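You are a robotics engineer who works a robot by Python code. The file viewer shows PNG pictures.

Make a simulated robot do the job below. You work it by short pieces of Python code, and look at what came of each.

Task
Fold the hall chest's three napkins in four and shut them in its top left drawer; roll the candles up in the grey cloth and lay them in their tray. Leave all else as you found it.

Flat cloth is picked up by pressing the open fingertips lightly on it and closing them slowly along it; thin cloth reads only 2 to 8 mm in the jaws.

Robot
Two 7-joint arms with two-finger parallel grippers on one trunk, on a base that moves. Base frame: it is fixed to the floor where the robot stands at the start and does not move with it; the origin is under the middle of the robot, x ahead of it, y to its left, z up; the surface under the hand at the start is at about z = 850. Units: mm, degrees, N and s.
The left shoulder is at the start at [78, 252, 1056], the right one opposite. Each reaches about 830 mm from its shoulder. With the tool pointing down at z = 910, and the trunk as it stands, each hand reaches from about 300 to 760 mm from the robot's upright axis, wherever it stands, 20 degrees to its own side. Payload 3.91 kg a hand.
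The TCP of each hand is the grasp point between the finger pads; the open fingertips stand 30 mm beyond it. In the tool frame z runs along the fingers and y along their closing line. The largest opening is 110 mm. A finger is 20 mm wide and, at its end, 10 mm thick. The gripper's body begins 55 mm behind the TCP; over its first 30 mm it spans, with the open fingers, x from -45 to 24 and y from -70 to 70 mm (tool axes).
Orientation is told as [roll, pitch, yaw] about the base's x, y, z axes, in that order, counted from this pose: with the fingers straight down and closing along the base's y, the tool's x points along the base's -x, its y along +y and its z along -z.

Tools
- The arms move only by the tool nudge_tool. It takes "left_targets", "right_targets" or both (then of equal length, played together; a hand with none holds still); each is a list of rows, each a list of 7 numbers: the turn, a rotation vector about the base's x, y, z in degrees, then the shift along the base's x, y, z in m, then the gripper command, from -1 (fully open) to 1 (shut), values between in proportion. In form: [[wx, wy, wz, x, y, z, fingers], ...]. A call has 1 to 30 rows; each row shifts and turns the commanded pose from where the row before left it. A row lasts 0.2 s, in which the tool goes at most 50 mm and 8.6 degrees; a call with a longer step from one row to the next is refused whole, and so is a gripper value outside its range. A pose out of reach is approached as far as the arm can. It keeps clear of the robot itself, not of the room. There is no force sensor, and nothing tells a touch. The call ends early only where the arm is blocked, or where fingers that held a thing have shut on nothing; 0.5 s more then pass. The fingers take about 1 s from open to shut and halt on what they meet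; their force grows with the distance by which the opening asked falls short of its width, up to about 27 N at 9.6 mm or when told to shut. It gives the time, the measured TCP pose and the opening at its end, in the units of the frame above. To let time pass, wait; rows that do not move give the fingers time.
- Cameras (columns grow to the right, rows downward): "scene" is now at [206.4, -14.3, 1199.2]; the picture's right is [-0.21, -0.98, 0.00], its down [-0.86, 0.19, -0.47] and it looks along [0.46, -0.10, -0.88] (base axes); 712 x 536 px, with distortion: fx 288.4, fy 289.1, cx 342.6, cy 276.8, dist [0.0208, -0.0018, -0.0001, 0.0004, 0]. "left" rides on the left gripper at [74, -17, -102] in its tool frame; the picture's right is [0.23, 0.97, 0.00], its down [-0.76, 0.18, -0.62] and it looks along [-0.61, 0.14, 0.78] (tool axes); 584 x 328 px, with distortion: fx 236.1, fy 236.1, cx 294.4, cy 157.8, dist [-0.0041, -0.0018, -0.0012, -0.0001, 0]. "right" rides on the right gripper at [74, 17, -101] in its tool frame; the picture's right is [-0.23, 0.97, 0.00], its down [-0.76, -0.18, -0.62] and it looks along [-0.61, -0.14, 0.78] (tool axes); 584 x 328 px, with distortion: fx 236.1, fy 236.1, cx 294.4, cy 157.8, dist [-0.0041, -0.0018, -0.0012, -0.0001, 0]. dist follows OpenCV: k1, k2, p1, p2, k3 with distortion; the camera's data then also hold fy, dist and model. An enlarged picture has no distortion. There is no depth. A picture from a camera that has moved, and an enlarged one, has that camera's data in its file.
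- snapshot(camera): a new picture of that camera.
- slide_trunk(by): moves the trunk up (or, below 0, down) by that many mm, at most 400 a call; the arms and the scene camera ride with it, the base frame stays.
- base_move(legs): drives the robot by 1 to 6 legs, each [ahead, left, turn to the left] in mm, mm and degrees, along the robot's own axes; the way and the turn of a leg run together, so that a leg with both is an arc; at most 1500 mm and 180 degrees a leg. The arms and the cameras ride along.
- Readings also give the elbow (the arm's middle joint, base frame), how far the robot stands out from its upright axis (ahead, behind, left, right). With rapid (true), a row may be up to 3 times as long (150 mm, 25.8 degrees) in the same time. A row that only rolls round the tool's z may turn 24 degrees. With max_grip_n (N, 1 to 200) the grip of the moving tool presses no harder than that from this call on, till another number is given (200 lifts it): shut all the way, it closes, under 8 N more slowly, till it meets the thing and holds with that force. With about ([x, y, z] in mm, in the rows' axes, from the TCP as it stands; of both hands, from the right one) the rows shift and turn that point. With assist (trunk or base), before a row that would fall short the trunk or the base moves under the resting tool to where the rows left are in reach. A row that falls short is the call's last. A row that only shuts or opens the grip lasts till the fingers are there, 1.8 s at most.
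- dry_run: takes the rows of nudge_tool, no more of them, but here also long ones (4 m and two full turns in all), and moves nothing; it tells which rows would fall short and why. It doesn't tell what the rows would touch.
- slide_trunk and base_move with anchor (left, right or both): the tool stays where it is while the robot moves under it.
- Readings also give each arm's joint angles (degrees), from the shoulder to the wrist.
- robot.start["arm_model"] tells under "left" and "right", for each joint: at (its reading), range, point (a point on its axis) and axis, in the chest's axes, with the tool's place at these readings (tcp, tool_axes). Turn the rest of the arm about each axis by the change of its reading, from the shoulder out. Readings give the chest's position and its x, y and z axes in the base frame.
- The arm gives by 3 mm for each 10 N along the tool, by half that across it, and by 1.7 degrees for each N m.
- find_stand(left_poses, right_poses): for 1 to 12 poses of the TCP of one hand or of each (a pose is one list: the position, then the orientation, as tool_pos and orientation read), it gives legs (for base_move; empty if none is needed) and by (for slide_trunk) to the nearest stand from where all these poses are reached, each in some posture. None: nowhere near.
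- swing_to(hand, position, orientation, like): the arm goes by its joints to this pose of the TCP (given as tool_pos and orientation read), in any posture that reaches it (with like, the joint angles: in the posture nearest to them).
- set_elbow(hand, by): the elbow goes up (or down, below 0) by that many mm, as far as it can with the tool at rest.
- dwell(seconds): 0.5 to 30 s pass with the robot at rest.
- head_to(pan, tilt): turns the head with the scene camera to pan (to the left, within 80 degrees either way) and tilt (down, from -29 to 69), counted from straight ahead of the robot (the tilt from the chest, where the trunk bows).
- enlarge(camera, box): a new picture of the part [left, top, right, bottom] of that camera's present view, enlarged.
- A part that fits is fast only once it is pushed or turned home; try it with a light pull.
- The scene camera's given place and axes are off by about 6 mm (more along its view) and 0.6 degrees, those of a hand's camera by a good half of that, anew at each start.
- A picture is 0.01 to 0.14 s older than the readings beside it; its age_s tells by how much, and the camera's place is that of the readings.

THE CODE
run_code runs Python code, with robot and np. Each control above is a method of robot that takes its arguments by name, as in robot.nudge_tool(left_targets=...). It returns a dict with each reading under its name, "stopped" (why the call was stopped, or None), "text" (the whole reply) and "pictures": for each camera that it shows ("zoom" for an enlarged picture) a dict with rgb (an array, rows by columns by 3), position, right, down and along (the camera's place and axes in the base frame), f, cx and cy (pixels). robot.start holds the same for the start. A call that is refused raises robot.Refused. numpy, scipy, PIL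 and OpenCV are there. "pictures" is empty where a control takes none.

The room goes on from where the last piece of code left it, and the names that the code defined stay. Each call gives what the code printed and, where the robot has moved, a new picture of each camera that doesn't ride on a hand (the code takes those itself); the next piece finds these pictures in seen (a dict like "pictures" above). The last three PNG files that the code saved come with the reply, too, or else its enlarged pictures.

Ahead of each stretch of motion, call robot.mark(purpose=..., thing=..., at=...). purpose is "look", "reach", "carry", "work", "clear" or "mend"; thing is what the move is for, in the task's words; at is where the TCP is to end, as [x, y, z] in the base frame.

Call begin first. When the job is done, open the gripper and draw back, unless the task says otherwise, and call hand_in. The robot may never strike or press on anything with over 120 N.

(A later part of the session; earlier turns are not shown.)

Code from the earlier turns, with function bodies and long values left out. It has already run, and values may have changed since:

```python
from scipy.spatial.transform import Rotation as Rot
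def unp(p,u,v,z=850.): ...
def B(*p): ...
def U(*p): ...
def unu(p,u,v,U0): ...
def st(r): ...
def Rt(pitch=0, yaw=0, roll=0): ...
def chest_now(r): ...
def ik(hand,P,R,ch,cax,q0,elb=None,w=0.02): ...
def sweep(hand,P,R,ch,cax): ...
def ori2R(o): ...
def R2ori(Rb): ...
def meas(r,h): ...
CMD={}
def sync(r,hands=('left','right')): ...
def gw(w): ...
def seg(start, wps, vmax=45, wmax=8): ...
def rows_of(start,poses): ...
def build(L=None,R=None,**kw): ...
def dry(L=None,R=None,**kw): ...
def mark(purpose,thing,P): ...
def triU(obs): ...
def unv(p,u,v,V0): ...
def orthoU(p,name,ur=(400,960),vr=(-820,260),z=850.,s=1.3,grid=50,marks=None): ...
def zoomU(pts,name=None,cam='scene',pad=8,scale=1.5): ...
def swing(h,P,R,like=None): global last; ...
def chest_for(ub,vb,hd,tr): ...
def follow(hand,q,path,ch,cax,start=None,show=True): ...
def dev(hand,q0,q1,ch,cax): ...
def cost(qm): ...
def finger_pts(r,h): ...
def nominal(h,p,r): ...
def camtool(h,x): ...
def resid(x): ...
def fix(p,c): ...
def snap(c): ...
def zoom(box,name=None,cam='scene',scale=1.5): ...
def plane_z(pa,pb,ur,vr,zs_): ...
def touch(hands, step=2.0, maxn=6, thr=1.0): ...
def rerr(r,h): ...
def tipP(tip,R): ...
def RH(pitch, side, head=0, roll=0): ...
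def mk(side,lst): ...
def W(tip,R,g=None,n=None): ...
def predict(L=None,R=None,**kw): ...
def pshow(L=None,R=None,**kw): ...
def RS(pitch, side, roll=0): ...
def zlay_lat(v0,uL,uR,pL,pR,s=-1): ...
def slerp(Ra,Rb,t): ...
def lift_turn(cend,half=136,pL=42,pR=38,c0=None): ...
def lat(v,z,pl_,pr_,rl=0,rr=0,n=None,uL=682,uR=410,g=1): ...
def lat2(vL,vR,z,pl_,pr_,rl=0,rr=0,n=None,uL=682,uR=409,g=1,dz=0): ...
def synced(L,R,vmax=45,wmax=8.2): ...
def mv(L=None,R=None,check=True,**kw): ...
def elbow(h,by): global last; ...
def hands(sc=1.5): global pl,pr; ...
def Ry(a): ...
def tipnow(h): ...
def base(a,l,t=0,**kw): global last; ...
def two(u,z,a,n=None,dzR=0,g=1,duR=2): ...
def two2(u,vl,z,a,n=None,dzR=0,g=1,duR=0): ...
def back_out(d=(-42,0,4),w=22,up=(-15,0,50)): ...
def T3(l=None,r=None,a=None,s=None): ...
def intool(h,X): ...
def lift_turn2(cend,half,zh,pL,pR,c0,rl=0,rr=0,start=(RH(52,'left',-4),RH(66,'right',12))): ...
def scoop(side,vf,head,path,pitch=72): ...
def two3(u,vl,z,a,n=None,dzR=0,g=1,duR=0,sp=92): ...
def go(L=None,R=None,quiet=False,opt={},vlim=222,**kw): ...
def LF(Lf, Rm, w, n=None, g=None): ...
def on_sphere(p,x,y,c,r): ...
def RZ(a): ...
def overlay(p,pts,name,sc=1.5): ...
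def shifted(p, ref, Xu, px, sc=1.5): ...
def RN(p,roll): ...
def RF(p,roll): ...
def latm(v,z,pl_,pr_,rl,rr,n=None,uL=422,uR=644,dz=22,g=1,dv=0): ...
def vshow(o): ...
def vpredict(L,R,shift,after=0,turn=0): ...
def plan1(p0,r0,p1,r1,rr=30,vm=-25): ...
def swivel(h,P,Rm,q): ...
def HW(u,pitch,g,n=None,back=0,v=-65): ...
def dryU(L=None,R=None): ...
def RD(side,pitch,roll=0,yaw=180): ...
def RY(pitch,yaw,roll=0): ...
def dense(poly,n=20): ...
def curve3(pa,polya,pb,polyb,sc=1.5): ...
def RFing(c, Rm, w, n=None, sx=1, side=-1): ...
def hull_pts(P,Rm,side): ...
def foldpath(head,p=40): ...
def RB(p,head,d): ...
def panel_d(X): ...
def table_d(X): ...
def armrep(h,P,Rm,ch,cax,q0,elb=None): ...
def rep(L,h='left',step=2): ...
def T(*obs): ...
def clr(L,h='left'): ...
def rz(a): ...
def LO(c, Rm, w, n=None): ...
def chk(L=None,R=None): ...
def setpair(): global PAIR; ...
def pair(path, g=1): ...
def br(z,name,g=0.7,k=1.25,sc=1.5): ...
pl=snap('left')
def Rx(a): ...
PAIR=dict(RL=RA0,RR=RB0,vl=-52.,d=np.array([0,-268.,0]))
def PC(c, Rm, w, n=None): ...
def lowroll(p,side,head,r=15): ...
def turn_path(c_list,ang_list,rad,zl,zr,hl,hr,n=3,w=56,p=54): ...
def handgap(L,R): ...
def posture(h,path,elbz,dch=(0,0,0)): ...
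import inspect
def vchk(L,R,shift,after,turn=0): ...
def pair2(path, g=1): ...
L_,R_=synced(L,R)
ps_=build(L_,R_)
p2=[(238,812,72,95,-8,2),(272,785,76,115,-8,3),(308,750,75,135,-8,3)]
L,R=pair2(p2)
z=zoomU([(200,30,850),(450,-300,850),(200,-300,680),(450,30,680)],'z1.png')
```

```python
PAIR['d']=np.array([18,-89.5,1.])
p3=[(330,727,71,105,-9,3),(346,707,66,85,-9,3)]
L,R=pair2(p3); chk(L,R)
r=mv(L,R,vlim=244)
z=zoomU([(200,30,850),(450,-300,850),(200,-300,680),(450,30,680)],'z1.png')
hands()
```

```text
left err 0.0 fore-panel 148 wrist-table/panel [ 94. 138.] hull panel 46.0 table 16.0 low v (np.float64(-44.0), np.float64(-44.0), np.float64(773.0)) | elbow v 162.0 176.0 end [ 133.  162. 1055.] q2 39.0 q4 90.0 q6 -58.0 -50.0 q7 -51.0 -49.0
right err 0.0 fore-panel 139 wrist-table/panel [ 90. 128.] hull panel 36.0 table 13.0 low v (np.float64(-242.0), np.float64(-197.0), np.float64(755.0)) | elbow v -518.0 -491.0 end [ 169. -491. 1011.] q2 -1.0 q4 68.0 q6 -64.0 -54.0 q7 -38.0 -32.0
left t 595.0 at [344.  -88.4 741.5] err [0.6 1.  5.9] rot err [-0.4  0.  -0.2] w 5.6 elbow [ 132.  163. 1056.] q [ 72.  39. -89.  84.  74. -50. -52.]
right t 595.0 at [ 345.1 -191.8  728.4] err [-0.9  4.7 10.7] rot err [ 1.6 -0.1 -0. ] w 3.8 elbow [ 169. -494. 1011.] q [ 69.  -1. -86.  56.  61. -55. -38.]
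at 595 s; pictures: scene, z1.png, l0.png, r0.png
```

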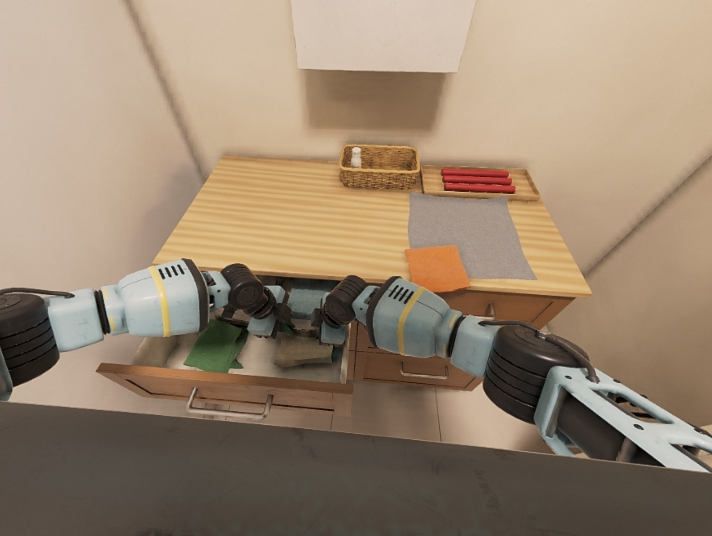

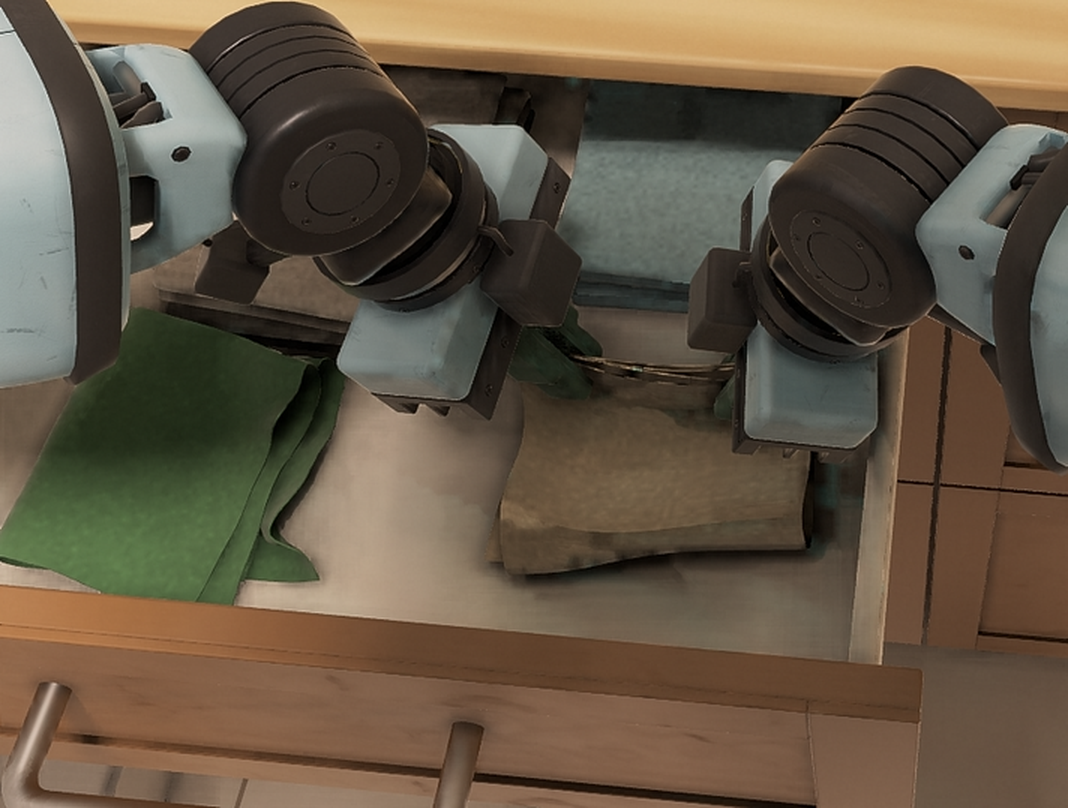

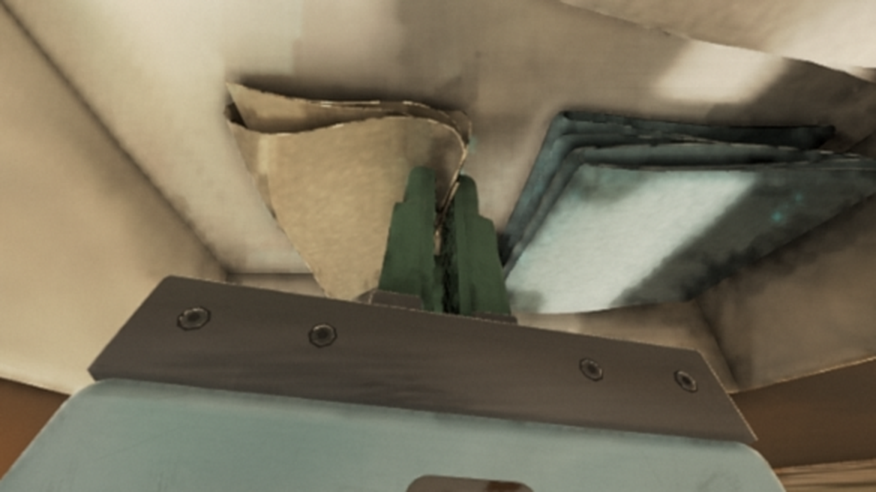

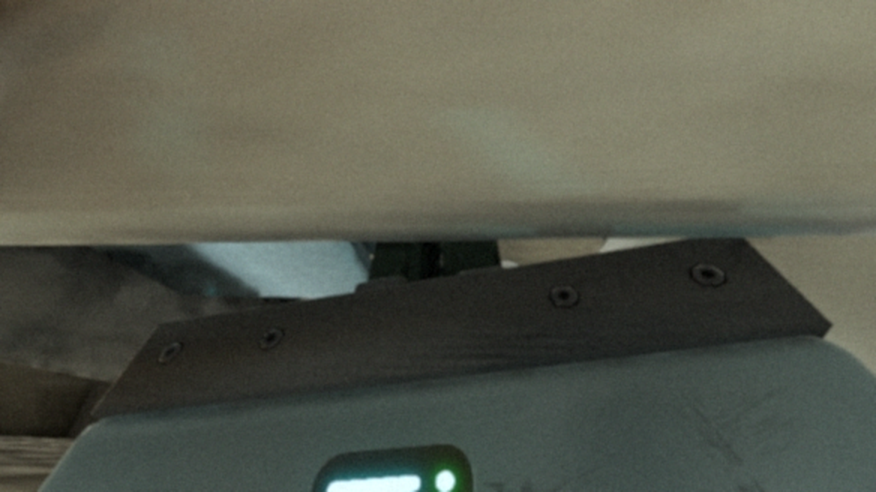

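```python
mark('mend','beige napkin',(335,-130,740))
L,R=pair2([(338,722,66,85,1,2)])
r=mv(L,R,vlim=244)
st(r)
z=zoomU([(200,30,850),(450,-300,850),(200,-300,680),(450,30,680)],'z1.png')
hands()
```

```text
left t 595.9 at [336.5 -80.6 751. ] err [ 1.  -1.1  0.4] rot err [-0.2  0.  -0.1] w 3.8 elbow [ 125.  176. 1062.] q [ 73.  42. -89.  88.  72. -51. -50.]
right t 595.9 at [ 339.3 -186.8  733.6] err [ 1.3 -0.2  0.9] rot err [ 0.4 -0.2 -0.2] w 3.5 elbow [ 170. -493. 1012.] q [ 70.  -1. -86.  59.  59. -57. -34.]
stopped None; time_s 595.9; robot x, y, heading [-153.5, -265.6, -5.3]; stands out [520.0, 280.0, 520.0, 310.0]; chest position [-138.2, -265.7, 1220.3]; chest axes [[0.9507, -0.0863, -0.2979], [0.0904, 0.9959, 0.0], [0.2966, -0.027, 0.9546]]; trunk travel left (down, up) [-469.0, 45.0]; head pan, tilt [5.0, 51.9]; 
left uvz [336.5 -80.6 751. ] ori [7.1, -16.6, -102.9] w 3.8 elbow [ 125.  176. 1062.] q [72.6, 42.0, -89.3, 88.1, 72.4, -51.1, -49.9]
right uvz [ 339.3 -186.8  733.6] ori [-7.3, -16.8, 92.1] w 3.5 elbow [ 170. -493. 1012.] q [69.6, -0.8, -86.4, 58.9, 58.7, -56.6, -34.4]
at 596 s; pictures: scene, z1.png, l0.png, r0.png
```

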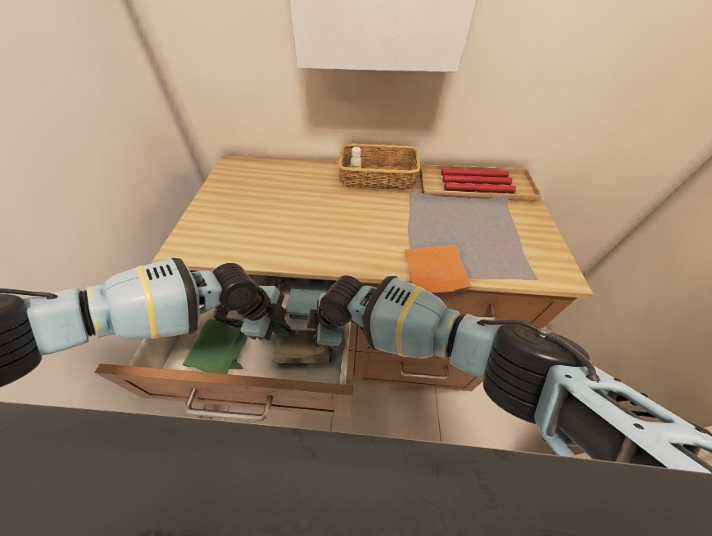

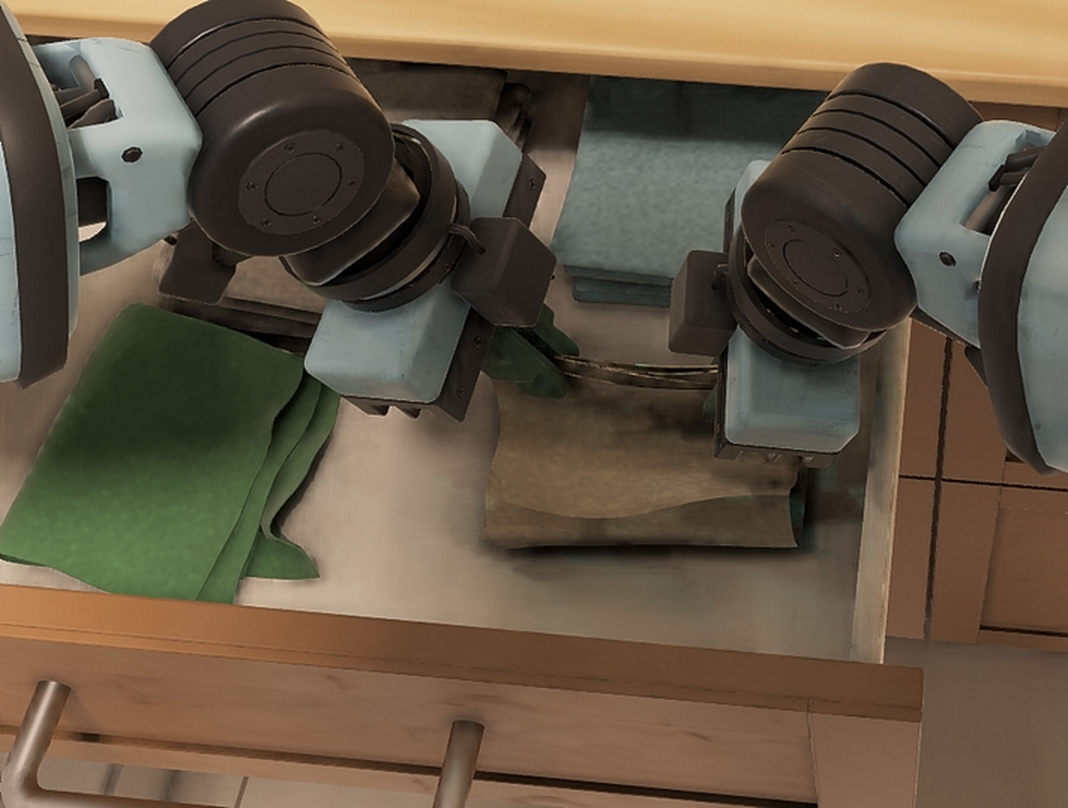

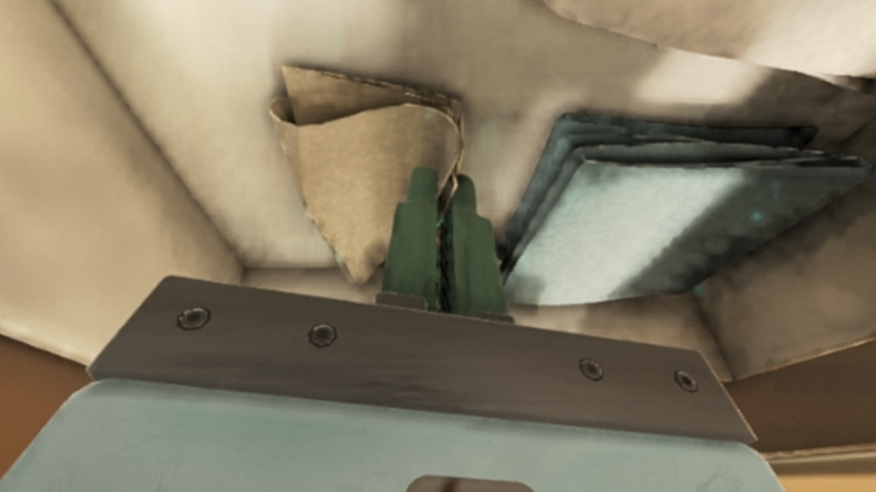

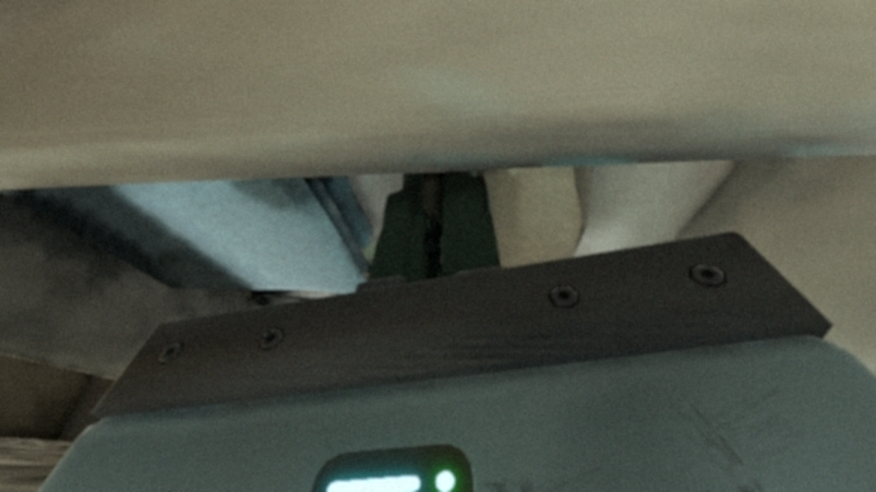

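```python
p4=[(314,724,77,92,3,3),(292,726,86,100,4,3)]
L,R=pair2(p4); chk(L,R)
mark('carry','beige napkin',(298,-130,745))
r=mv(L,R,vlim=244)
z=zoomU([(200,30,850),(450,-300,850),(200,-300,680),(450,30,680)],'z1.png')
hands()
```

```text
left err 0.0 fore-panel 159 wrist-table/panel [ 97. 138.] hull panel 43.0 table 23.0 low v None | elbow v 163.0 175.0 end [ 135.  163. 1061.] q2 39.0 q4 87.0 q6 -66.0 -54.0 q7 -57.0 -51.0
right err 0.0 fore-panel 145 wrist-table/panel [ 95. 133.] hull panel 40.0 table 22.0 low v (np.float64(-232.0), np.float64(-216.0), np.float64(763.0)) | elbow v -489.0 -471.0 end [ 166. -471. 1011.] q2 -5.0 q4 57.0 q6 -69.0 -59.0 q7 -44.0 -37.0
left t 597.5 at [301.3 -77.5 754.6] err [ 2.  -1.1  0.9] rot err [-0.2 -0.3  0.3] w 3.8 elbow [ 138.  163. 1064.] q [ 74.  39. -90.  81.  91. -65. -56.]
right t 597.5 at [ 299.1 -182.7  736.6] err [1.8 0.9 0.8] rot err [ 0.  -0.1 -0.1] w 3.5 elbow [ 167. -471. 1013.] q [ 69.  -5. -82.  50.  76. -69. -44.]
at 598 s; pictures: scene, z1.png, l0.png, r0.png
```

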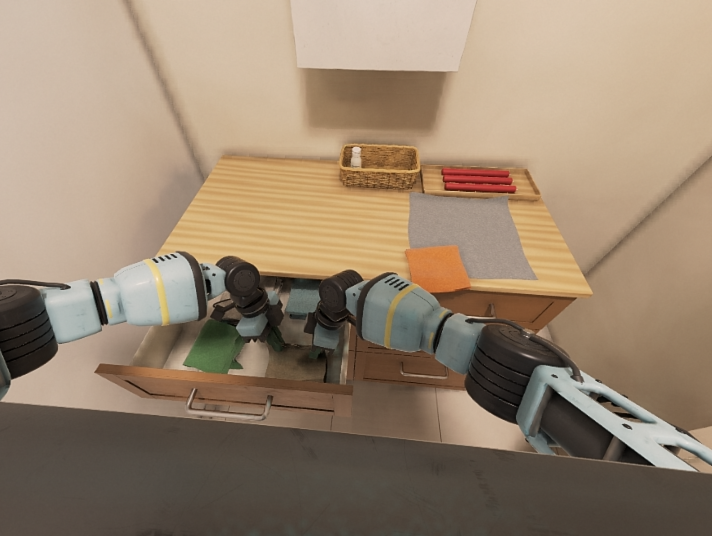

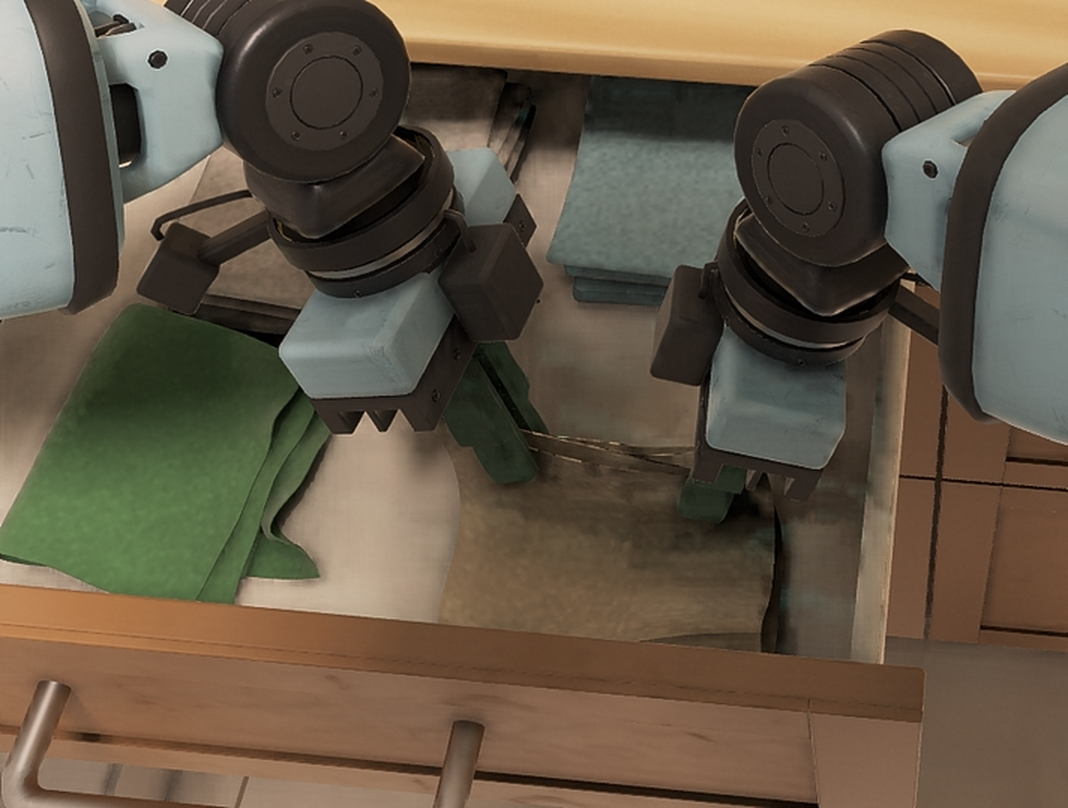

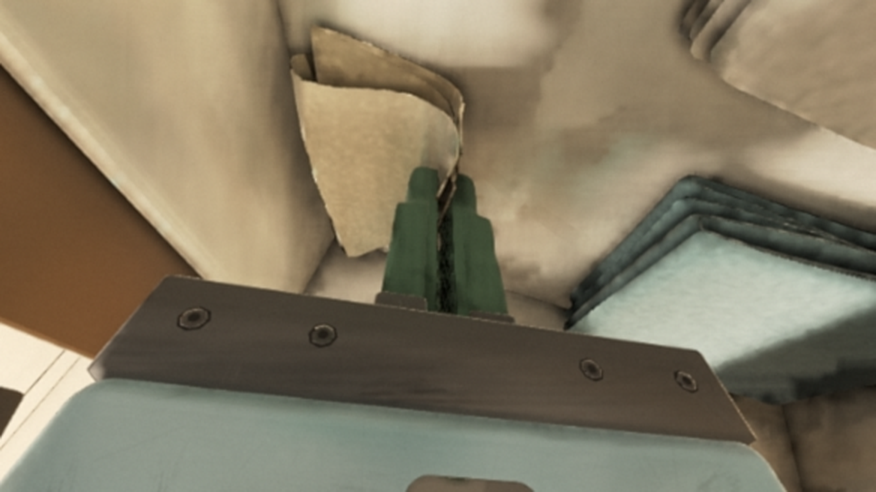

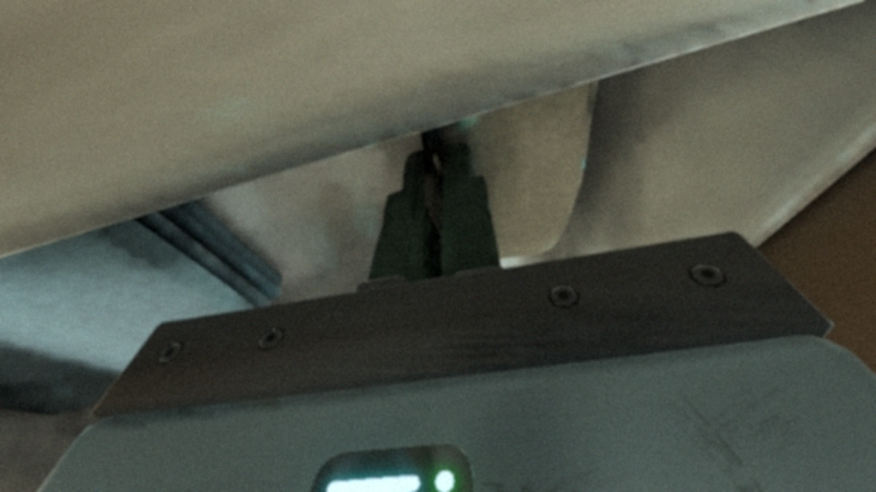

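```python
g=gw(34)
p5=[(303,727,83,98,4,2,g),(322,734,76,90,4,3,g),(326,775,72,90,4,2,g),(322,860,70,90,4,3,g)]
L,R=pair2(p5); chk(L,R)
mark('clear','beige napkin',(322,-130,885))
r=mv(L,R,vlim=244)
z=zoomU([(200,30,850),(450,-300,850),(200,-300,680),(450,30,680)],'z1.png')
hands()
```

```text
left err 0.0 fore-panel 168 wrist-table/panel [ 95. 145.] hull panel 45.0 table 19.0 low v None | elbow v 164.0 213.0 end [ 124.  213. 1127.] q2 39.0 q4 105.0 q6 -66.0 -59.0 q7 -57.0 -43.0
right err 0.0 fore-panel 152 wrist-table/panel [ 92. 137.] hull panel 44.0 table 18.0 low v (np.float64(-216.0), np.float64(-216.0), np.float64(766.0)) | elbow v -526.0 -472.0 end [ 205. -526. 1064.] q2 -5.0 q4 80.0 q6 -74.0 -63.0 q7 -43.0 -23.0
left t 600.1 at [322.6 -76.8 888.7] err [ 1.1 -0.4  0. ] rot err [-0.1  0.1 -0. ] w 33.9 elbow [ 124.  211. 1126.] q [ 85.  50. -86. 105.  82. -67. -43.]
right t 600.1 at [ 324.  -183.6  869.6] err [ 1.6  0.  -1.1] rot err [-0.2  0.1 -0.3] w 34.3 elbow [ 206. -525. 1066.] q [ 80.   5. -82.  80.  66. -73. -23.]
at 600 s; pictures: scene, z1.png, l0.png, r0.png
```

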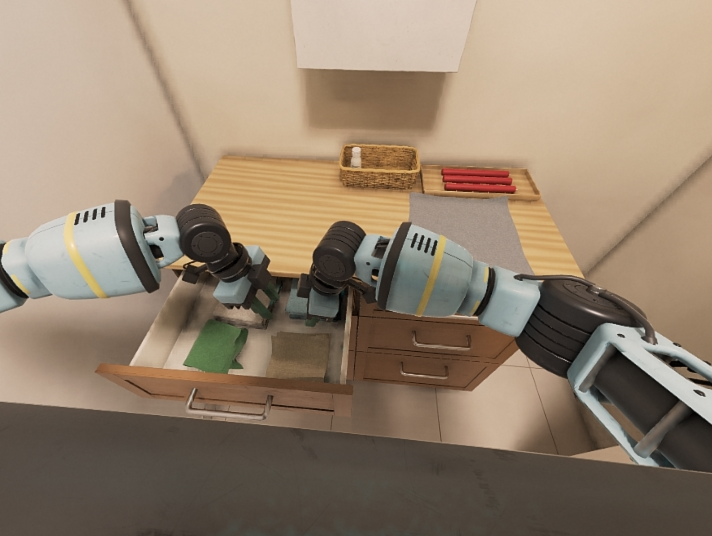

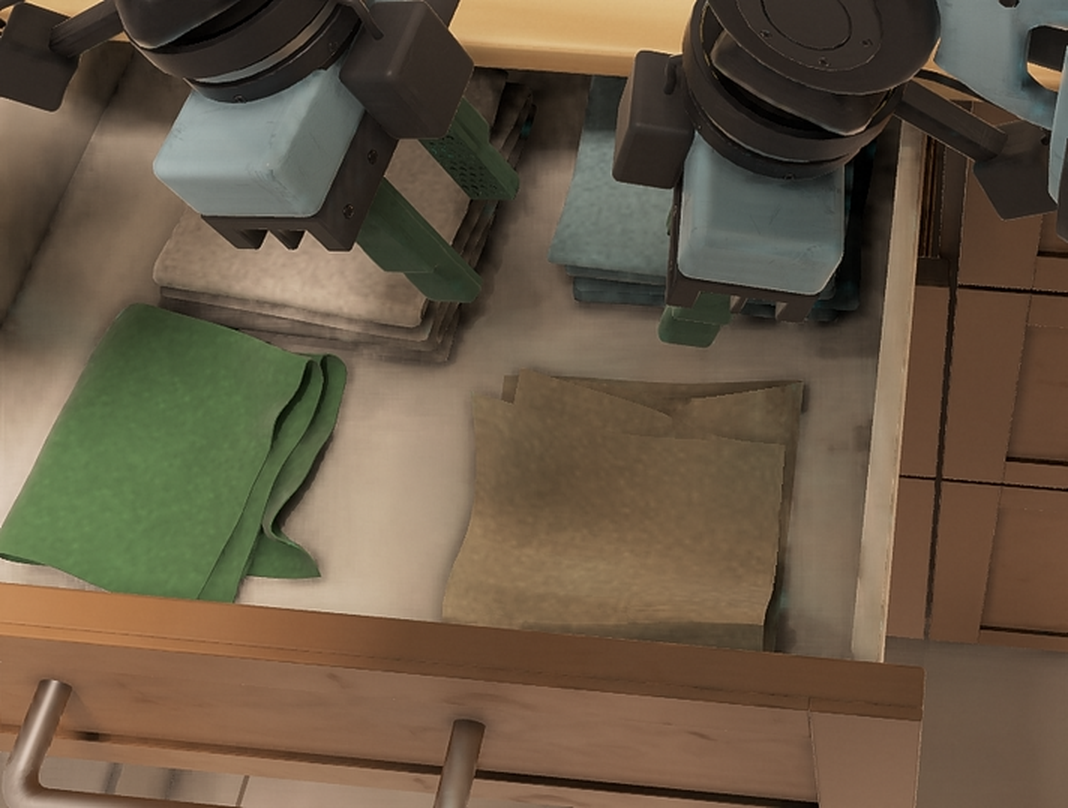

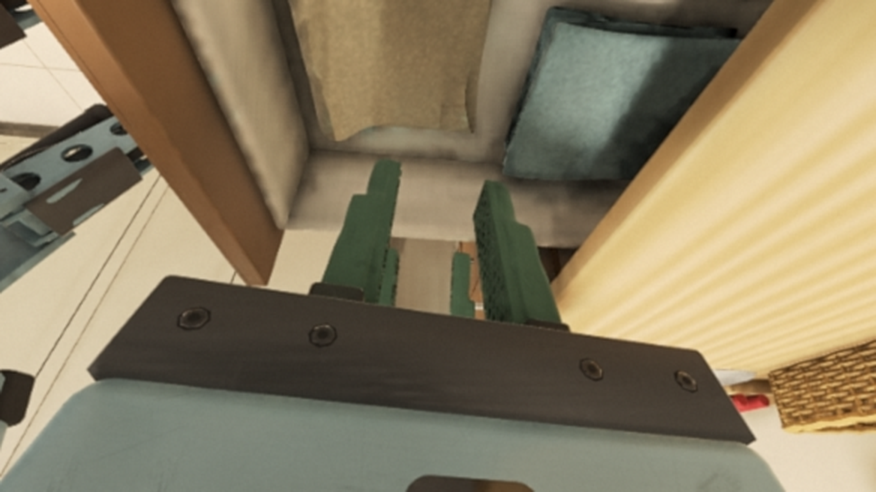

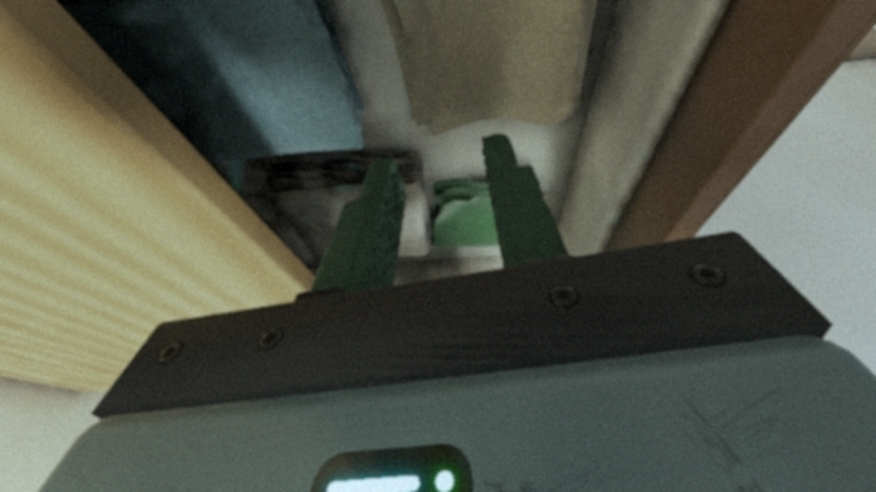

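```python
for px in [(472,393),(503,375),(522,370),(515,402),(785,447),(805,382),(443,618),(775,650)]:
    print(px,U(unp(z,px[0]/1.5,px[1]/1.5,682)).round())
zg=zoomU([(215,160,680),(390,160,680),(215,-30,680),(390,-30,680)],'zg.png',pad=3)
zr=zoom([275,105,350,175],'zr.png','right')
o=orthoU(snap('scene'),'o.png',(190,430),(-260,200),z=682,s=2.3,grid=25)
```

```text
(472, 393) [347. -49. 682.]
(503, 375) [358. -62. 682.]
(522, 370) [362. -70. 682.]
(515, 402) [345. -71. 682.]
(785, 447) [ 333. -203.  682.]
(805, 382) [ 368. -208.  682.]
(443, 618) [240. -63. 682.]
(775, 650) [ 239. -210.  682.]
at 600 s; pictures: zg.png, zr.png, o.png
```

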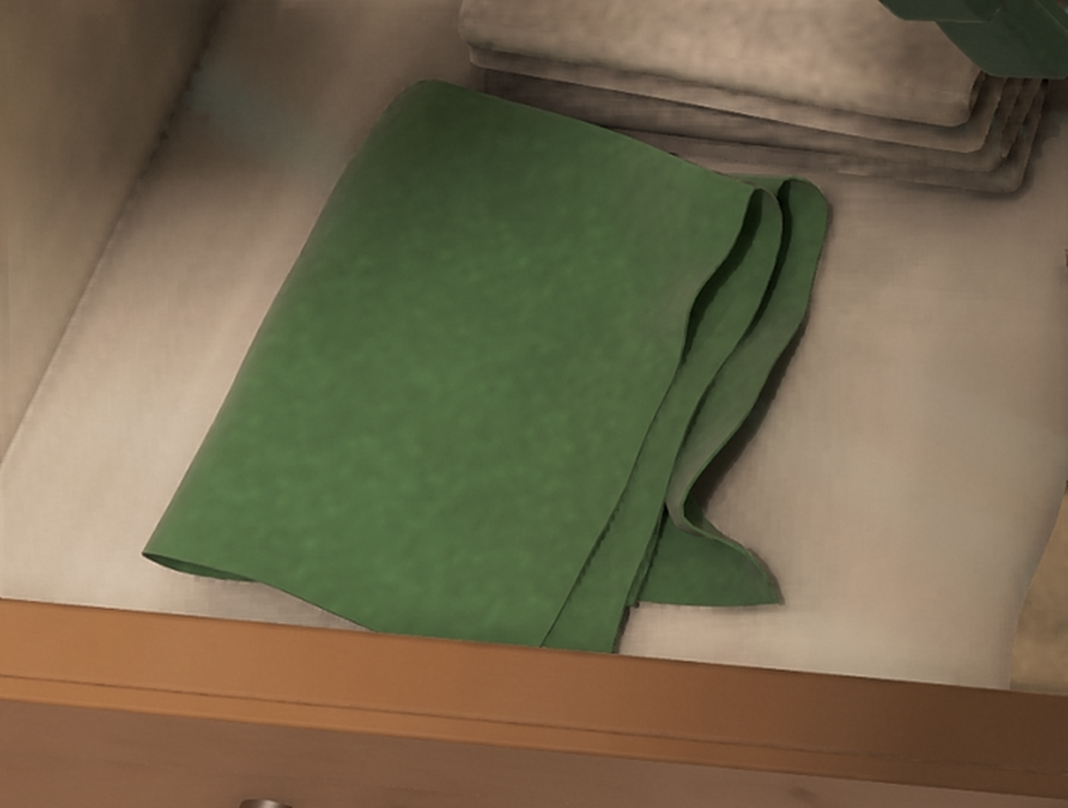

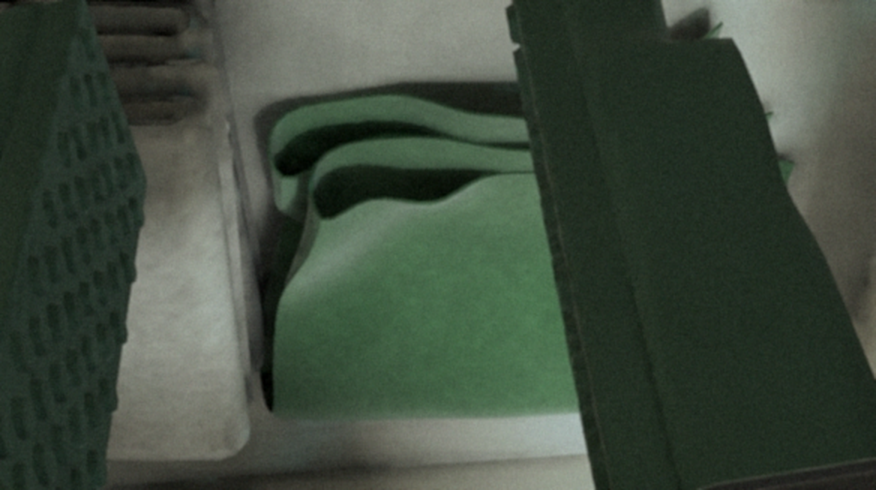

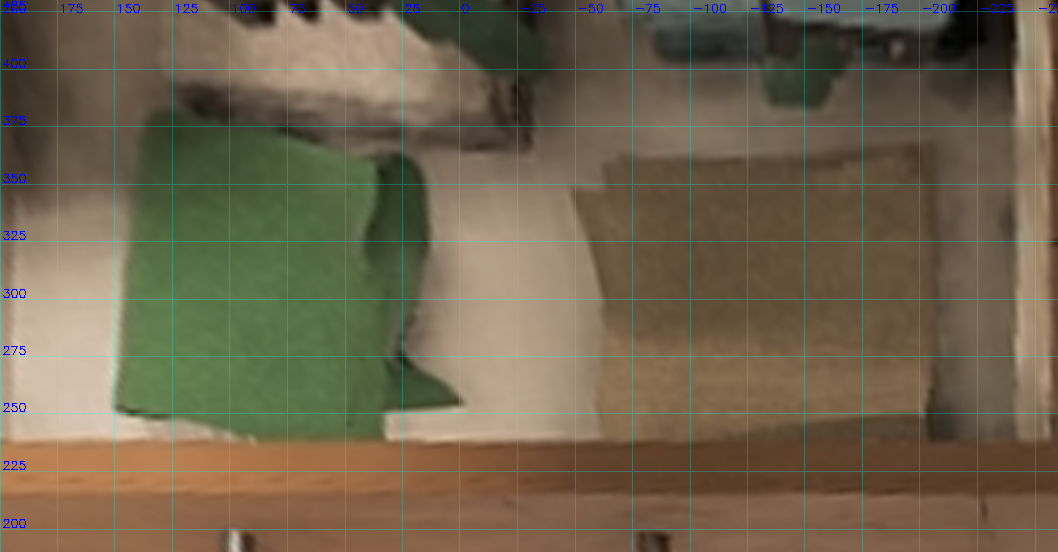

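```python
def pre_orange(vl,vr):
    L=[W((345,-200,905),RH(30,'left',-18),gw(50),5),W((360,vl+40,880),RH(62,'left',-18),gw(56),5),W((366,vl+14,858),RH(72,'left',-18),gw(56),3)]
    R=[W((345,-300,900),RH(30,'right',18),gw(50),5),W((360,vr+15,880),RH(62,'right',18),gw(56),5),W((366,vr-14,858),RH(72,'right',18),gw(56),3)]
    return L,R
L,R=pre_orange(-405,-497)
chk(L,R); print(handgap(L,R)); print(dryU(L,R))
rep(L,'left'); rep(R,'right')
```

```text
left err 0.0 fore-panel 114 wrist-table/panel [213. 106.] hull panel 51.0 table 111.0 low v None | elbow v -31.0 203.0 end [ 173.  -31. 1015.] q2 4.0 q4 118.0 q6 -77.0 -67.0 q7 -37.0 9.0
right err 0.0 fore-panel 257 wrist-table/panel [199. 216.] hull panel 106.0 table 96.0 low v None | elbow v -808.0 -551.0 end [  30. -808. 1077.] q2 9.0 q4 125.0 q6 -79.0 -43.0 q7 -21.0 19.0
[36. 30. 25. 21. 17. 27. 37. 46. 55. 63. 65. 68. 71.]
every row is in reach
[[ 133  203 1126   86   48  -87  109   74  -67  -37]
 [ 157  176 1123   87   42  -88  115   57  -70  -27]
 [ 182  136 1119   88   34  -91  118   43  -76  -20]
 [ 192   87 1084   83   25  -94  115   22  -77  -10]
 [ 192   30 1051   78   14  -98  107    3  -77   -3]
 [ 184  -10 1029   75    7 -101   98  -11  -76    4]
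 [ 173  -31 1015   72    4 -104   91  -21  -75    9]] [  72.    4. -104.   91.  -21.  -75.    9.] err 0.0
hull 51.0 111.0 tip-table 60.0
[[ 209 -551 1074   82    9  -84   88   62  -74  -21]
 [ 210 -597 1090   85   17  -87  101   52  -77  -18]
 [ 203 -640 1107   87   25  -90  113   41  -79  -17]
 [ 155 -719 1096   82   40  -93  123   22  -70  -14]
 [  89 -782 1094   74   54  -94  125   -2  -56   -7]
 [  46 -806 1090   66   61  -92  122  -24  -46    5]
 [  30 -808 1077   59   62  -90  116  -42  -43   19]] [ 59.  62. -90. 116. -42. -43.  19.] err 0.0
hull 106.0 96.0 tip-table 60.0
at 600 s; pictures: scene
```

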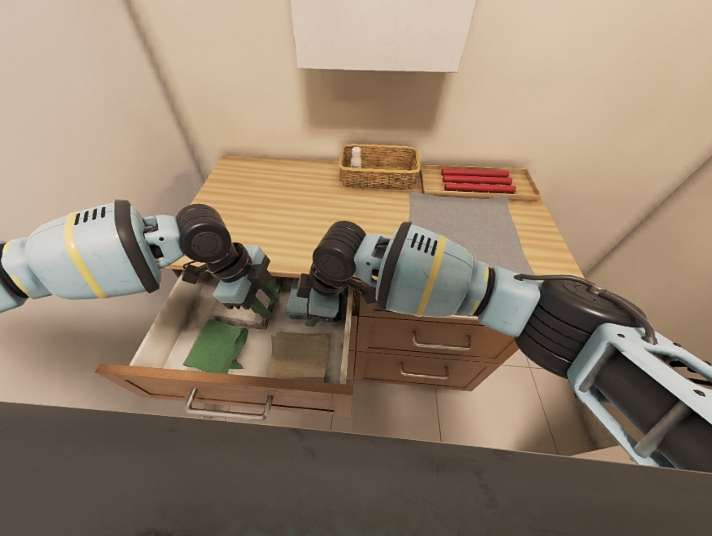

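```python
def pre_orange(vl,vr,hl,hr):
    L=[W((345,-195,905),RH(30,'left',-20),gw(50),5),W((360,vl+45,880),RH(62,'left',hl),gw(56),5),W((366,vl-44*np.tan(np.radians(hl)),858),RH(72,'left',hl),gw(56),3)]
    R=[W((345,-305,900),RH(30,'right',16),gw(50),5),W((360,vr+15,880),RH(62,'right',hr),gw(56),5),W((366,vr-44*np.tan(np.radians(hr)),858),RH(72,'right',hr),gw(56),3)]
    return L,R
for hl,hr in [(-26,10),(-30,4),(-32,0)]:
    L,R=pre_orange(-405,-497,hl,hr); chk(L,R); print(handgap(L,R).min())
```

```text
left err 0.0 fore-panel 113 wrist-table/panel [209.  94.] hull panel 48.0 table 111.0 low v None | elbow v 6.0 204.0 end [ 164.    6. 1005.] q2 10.0 q4 118.0 q6 -75.0 -64.0 q7 -38.0 4.0
right err 0.0 fore-panel 257 wrist-table/panel [200. 216.] hull panel 106.0 table 96.0 low v None | elbow v -793.0 -552.0 end [  54. -792. 1071.] q2 9.0 q4 126.0 q6 -80.0 -57.0 q7 -20.0 18.0
27.0
left err 0.0 fore-panel 112 wrist-table/panel [204.  92.] hull panel 51.0 table 111.0 low v None | elbow v 23.0 204.0 end [ 158.   23. 1001.] q2 13.0 q4 118.0 q6 -75.0 -58.0 q7 -38.0 1.0
right err 0.0 fore-panel 257 wrist-table/panel [200. 216.] hull panel 106.0 table 96.0 low v None | elbow v -778.0 -552.0 end [  72. -778. 1064.] q2 9.0 q4 126.0 q6 -80.0 -67.0 q7 -20.0 18.0
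27.0
left err 0.0 fore-panel 112 wrist-table/panel [201.  91.] hull panel 48.0 table 111.0 low v None | elbow v 31.0 204.0 end [155.  31. 999.] q2 15.0 q4 118.0 q6 -75.0 -55.0 q7 -38.0 -0.0
right err 0.0 fore-panel 257 wrist-table/panel [200. 216.] hull panel 106.0 table 96.0 low v None | elbow v -768.0 -552.0 end [  84. -766. 1059.] q2 9.0 q4 125.0 q6 -80.0 -74.0 q7 -20.0 18.0
27.0
at 600 s; pictures: none, as the robot has not moved
```

```python
L,R=pre_orange(-408,-497,-29,3)
mark('reach','orange napkin',(390,-450,864))
r=mv(L,R,vlim=244)
hands()
o=orthoU(snap('scene'),'o.png',(340,600),(-600,-320),z=852,s=3,grid=25)
```

```text
left t 603.1 at [ 342.4 -370.8  867.7] err [ 1.4 -1.   0.4] rot err [0.  0.1 0.1] w 54.2 elbow [ 162.   14. 1005.] q [ 69.  12. -99.  95. -25. -59.   2.]
right t 603.1 at [ 339.7 -501.5  867.1] err [ 2.2 -0.7 -0.2] rot err [0.2 0.1 0.1] w 56.3 elbow [  77. -774. 1065.] q [  67.   52. -101.  117.  -33.  -69.   18.]
at 603 s; pictures: scene, l0.png, r0.png, o.png
```

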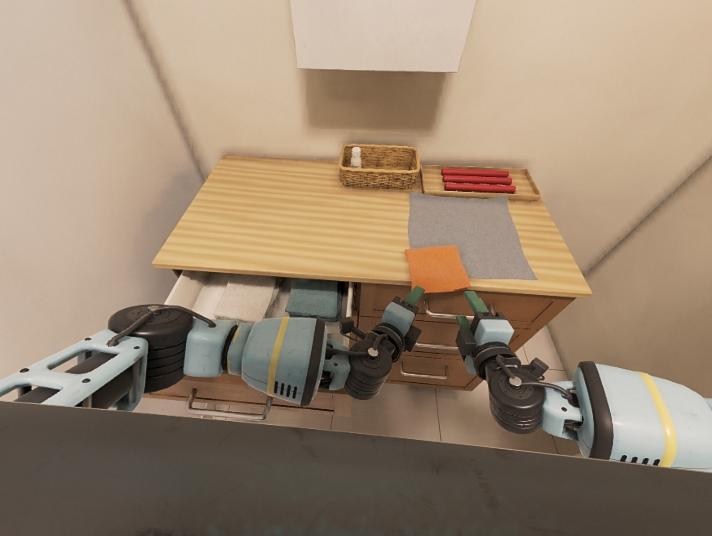

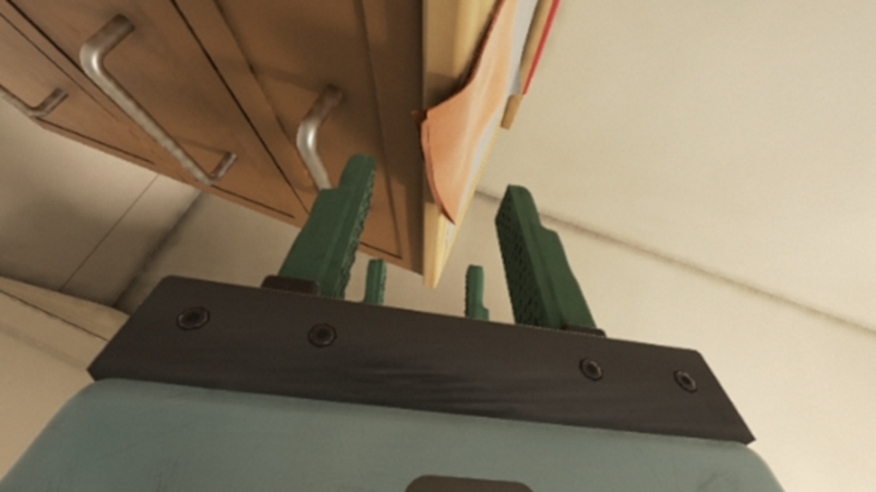

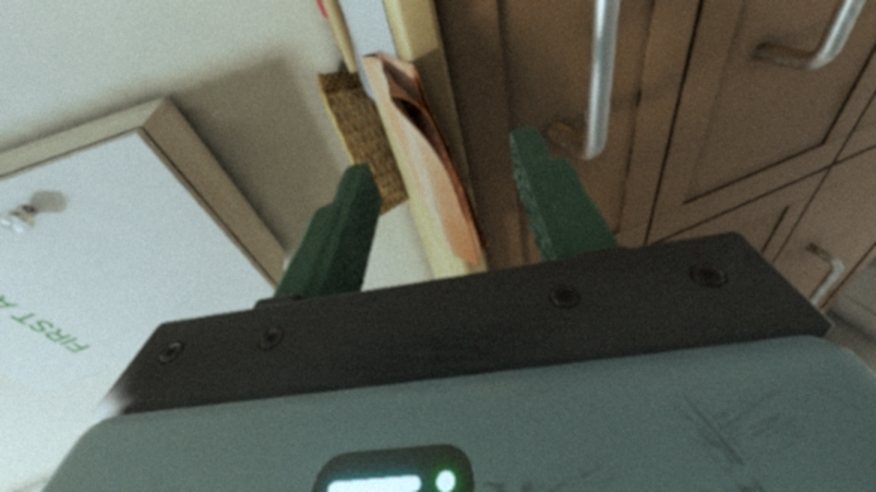

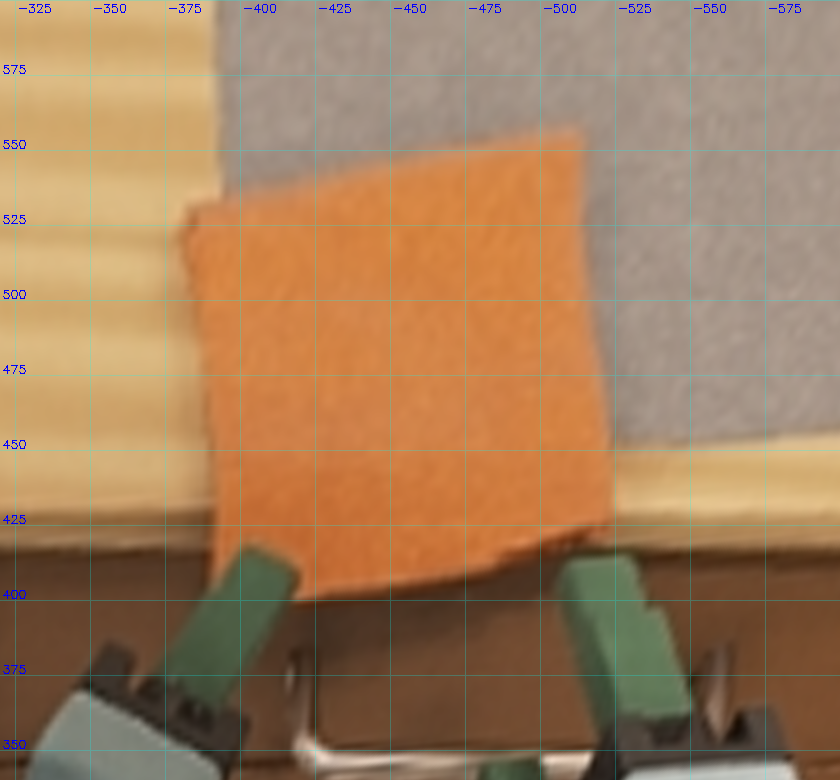

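```python
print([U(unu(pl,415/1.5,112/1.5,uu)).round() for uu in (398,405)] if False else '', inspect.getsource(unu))
for uu in (398,405): print(np.round(unu(pl,415/1.5,112/1.5,uu)),np.round(unu(pl,428/1.5,112/1.5,uu)))
PS2=[(385,846,60,1),(422,845,60,3),(418,849,38,2),(416,853,16,2),(418,855,0,2),(418,855,0,2)]
L=scoop('left',-408,-29,PS2)
chk(L,None)
```

```text
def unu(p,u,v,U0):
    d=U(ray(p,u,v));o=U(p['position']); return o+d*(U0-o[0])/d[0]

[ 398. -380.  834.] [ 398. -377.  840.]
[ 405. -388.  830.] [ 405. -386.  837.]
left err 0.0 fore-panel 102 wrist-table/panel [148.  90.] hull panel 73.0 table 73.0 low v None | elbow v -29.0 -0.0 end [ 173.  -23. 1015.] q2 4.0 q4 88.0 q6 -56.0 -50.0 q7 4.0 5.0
at 603 s; pictures: none, as the robot has not moved
```

```python
r=mv(L,None,vlim=244)
if r['left_gripper_width']>3.0:
    mark('carry','orange napkin',(378,-392,864))
    r=mv([(CMD['left']['P']+[-15,5,0],Rot.from_euler('z',-4,degrees=True).as_matrix()@CMD['left']['R'],None,3)],None,vlim=244)
hands()
o=orthoU(snap('scene'),'o.png',(340,600),(-600,-320),z=852,s=3,grid=25)
```

```text
left t 605.5 at [ 394.3 -398.9  864.5] err [ 1.3 -0.3  0.2] rot err [-0.1  0.   0.1] w 3.1 elbow [ 174.  -24. 1015.] q [ 71.   5. -97.  81. -23. -52.   4.]
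left t 606.6 at [ 379.2 -394.3  864.8] err [ 1.2 -0.7  0.5] rot err [-0.   0.1  0.1] w 3.1 elbow [ 173.   -6. 1016.] q [ 72.   8. -98.  85. -24. -49.   3.]
at 607 s; pictures: scene, l0.png, r0.png, o.png
```

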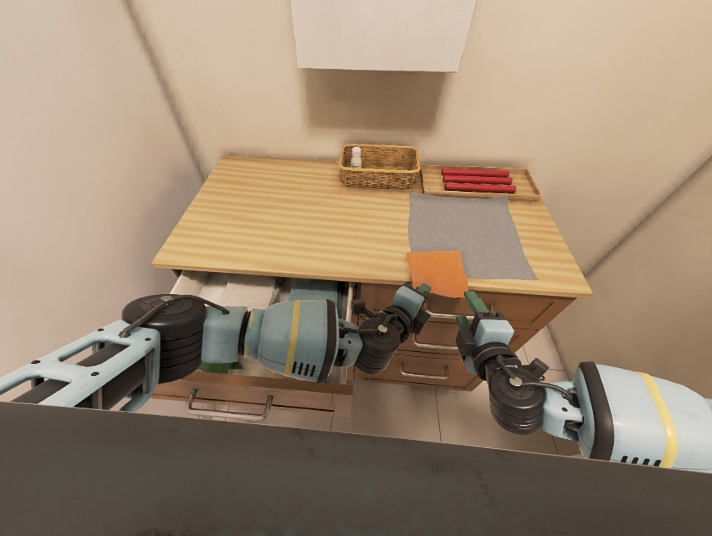

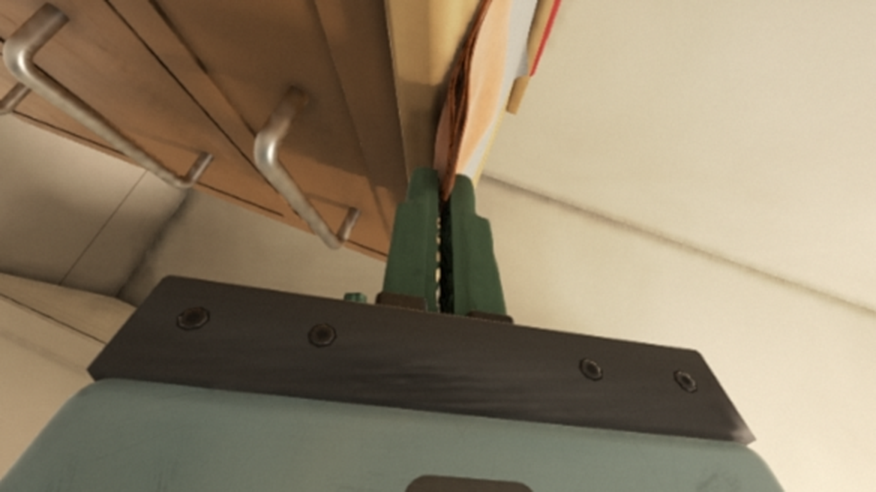

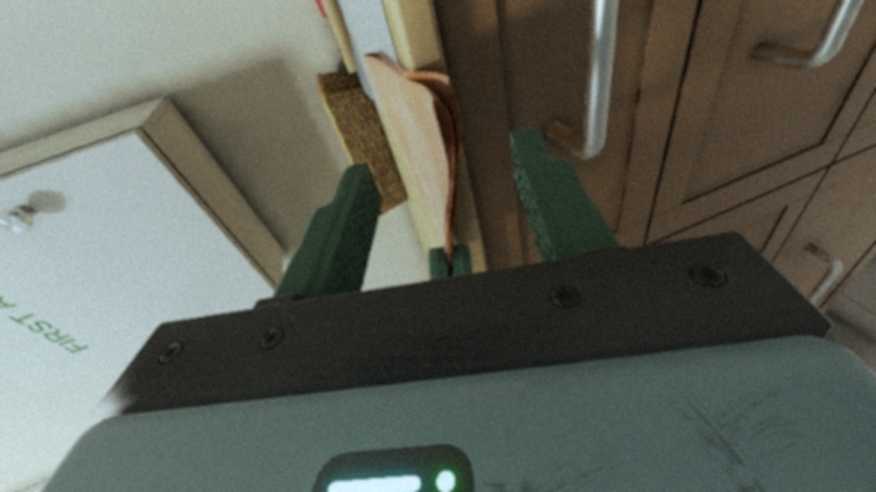

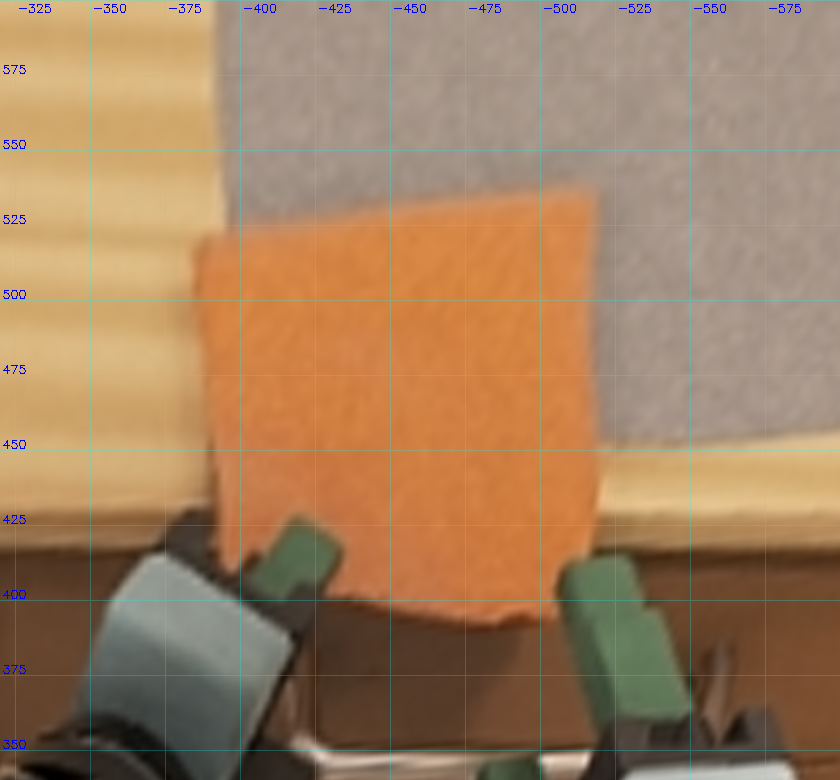

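```python
PS3=[(385,846,60,1),(423,845,60,3),(420,849,38,2),(418,853,16,2),(418,855,0,2),(418,855,0,2)]
R=scoop('right',-494,3,PS3)
chk(None,R)
mark('reach','orange napkin',(390,-495,864))
r=mv(None,R)
zl=zoom([240,40,360,160],'zl.png','left'); zr=zoom([230,20,350,150],'zr.png','right')
z=zoomU([(370,-360,850),(560,-360,850),(370,-550,850),(560,-550,850)],'z1.png')
print(tipnow('left'),tipnow('right'))
```

```text
right err 0.0 fore-panel 284 wrist-table/panel [166. 237.] hull panel 189.0 table 89.0 low v None | elbow v -764.0 -752.0 end [ 100. -756. 1064.] q2 47.0 q4 113.0 q6 -67.0 -63.0 q7 18.0 19.0
right t 609.3 at [ 391.5 -495.5  864. ] err [ 2.  -0.4 -0.3] rot err [-0.1  0.2  0.1] w 3.1 elbow [ 100. -756. 1064.] q [ 71.  48. -99. 109. -28. -63.  18.]
[ 401.97431011 -409.14150706  855.        ] [ 418.         -493.58073777  855.        ]
at 609 s; pictures: scene, zl.png, zr.png, z1.png
```

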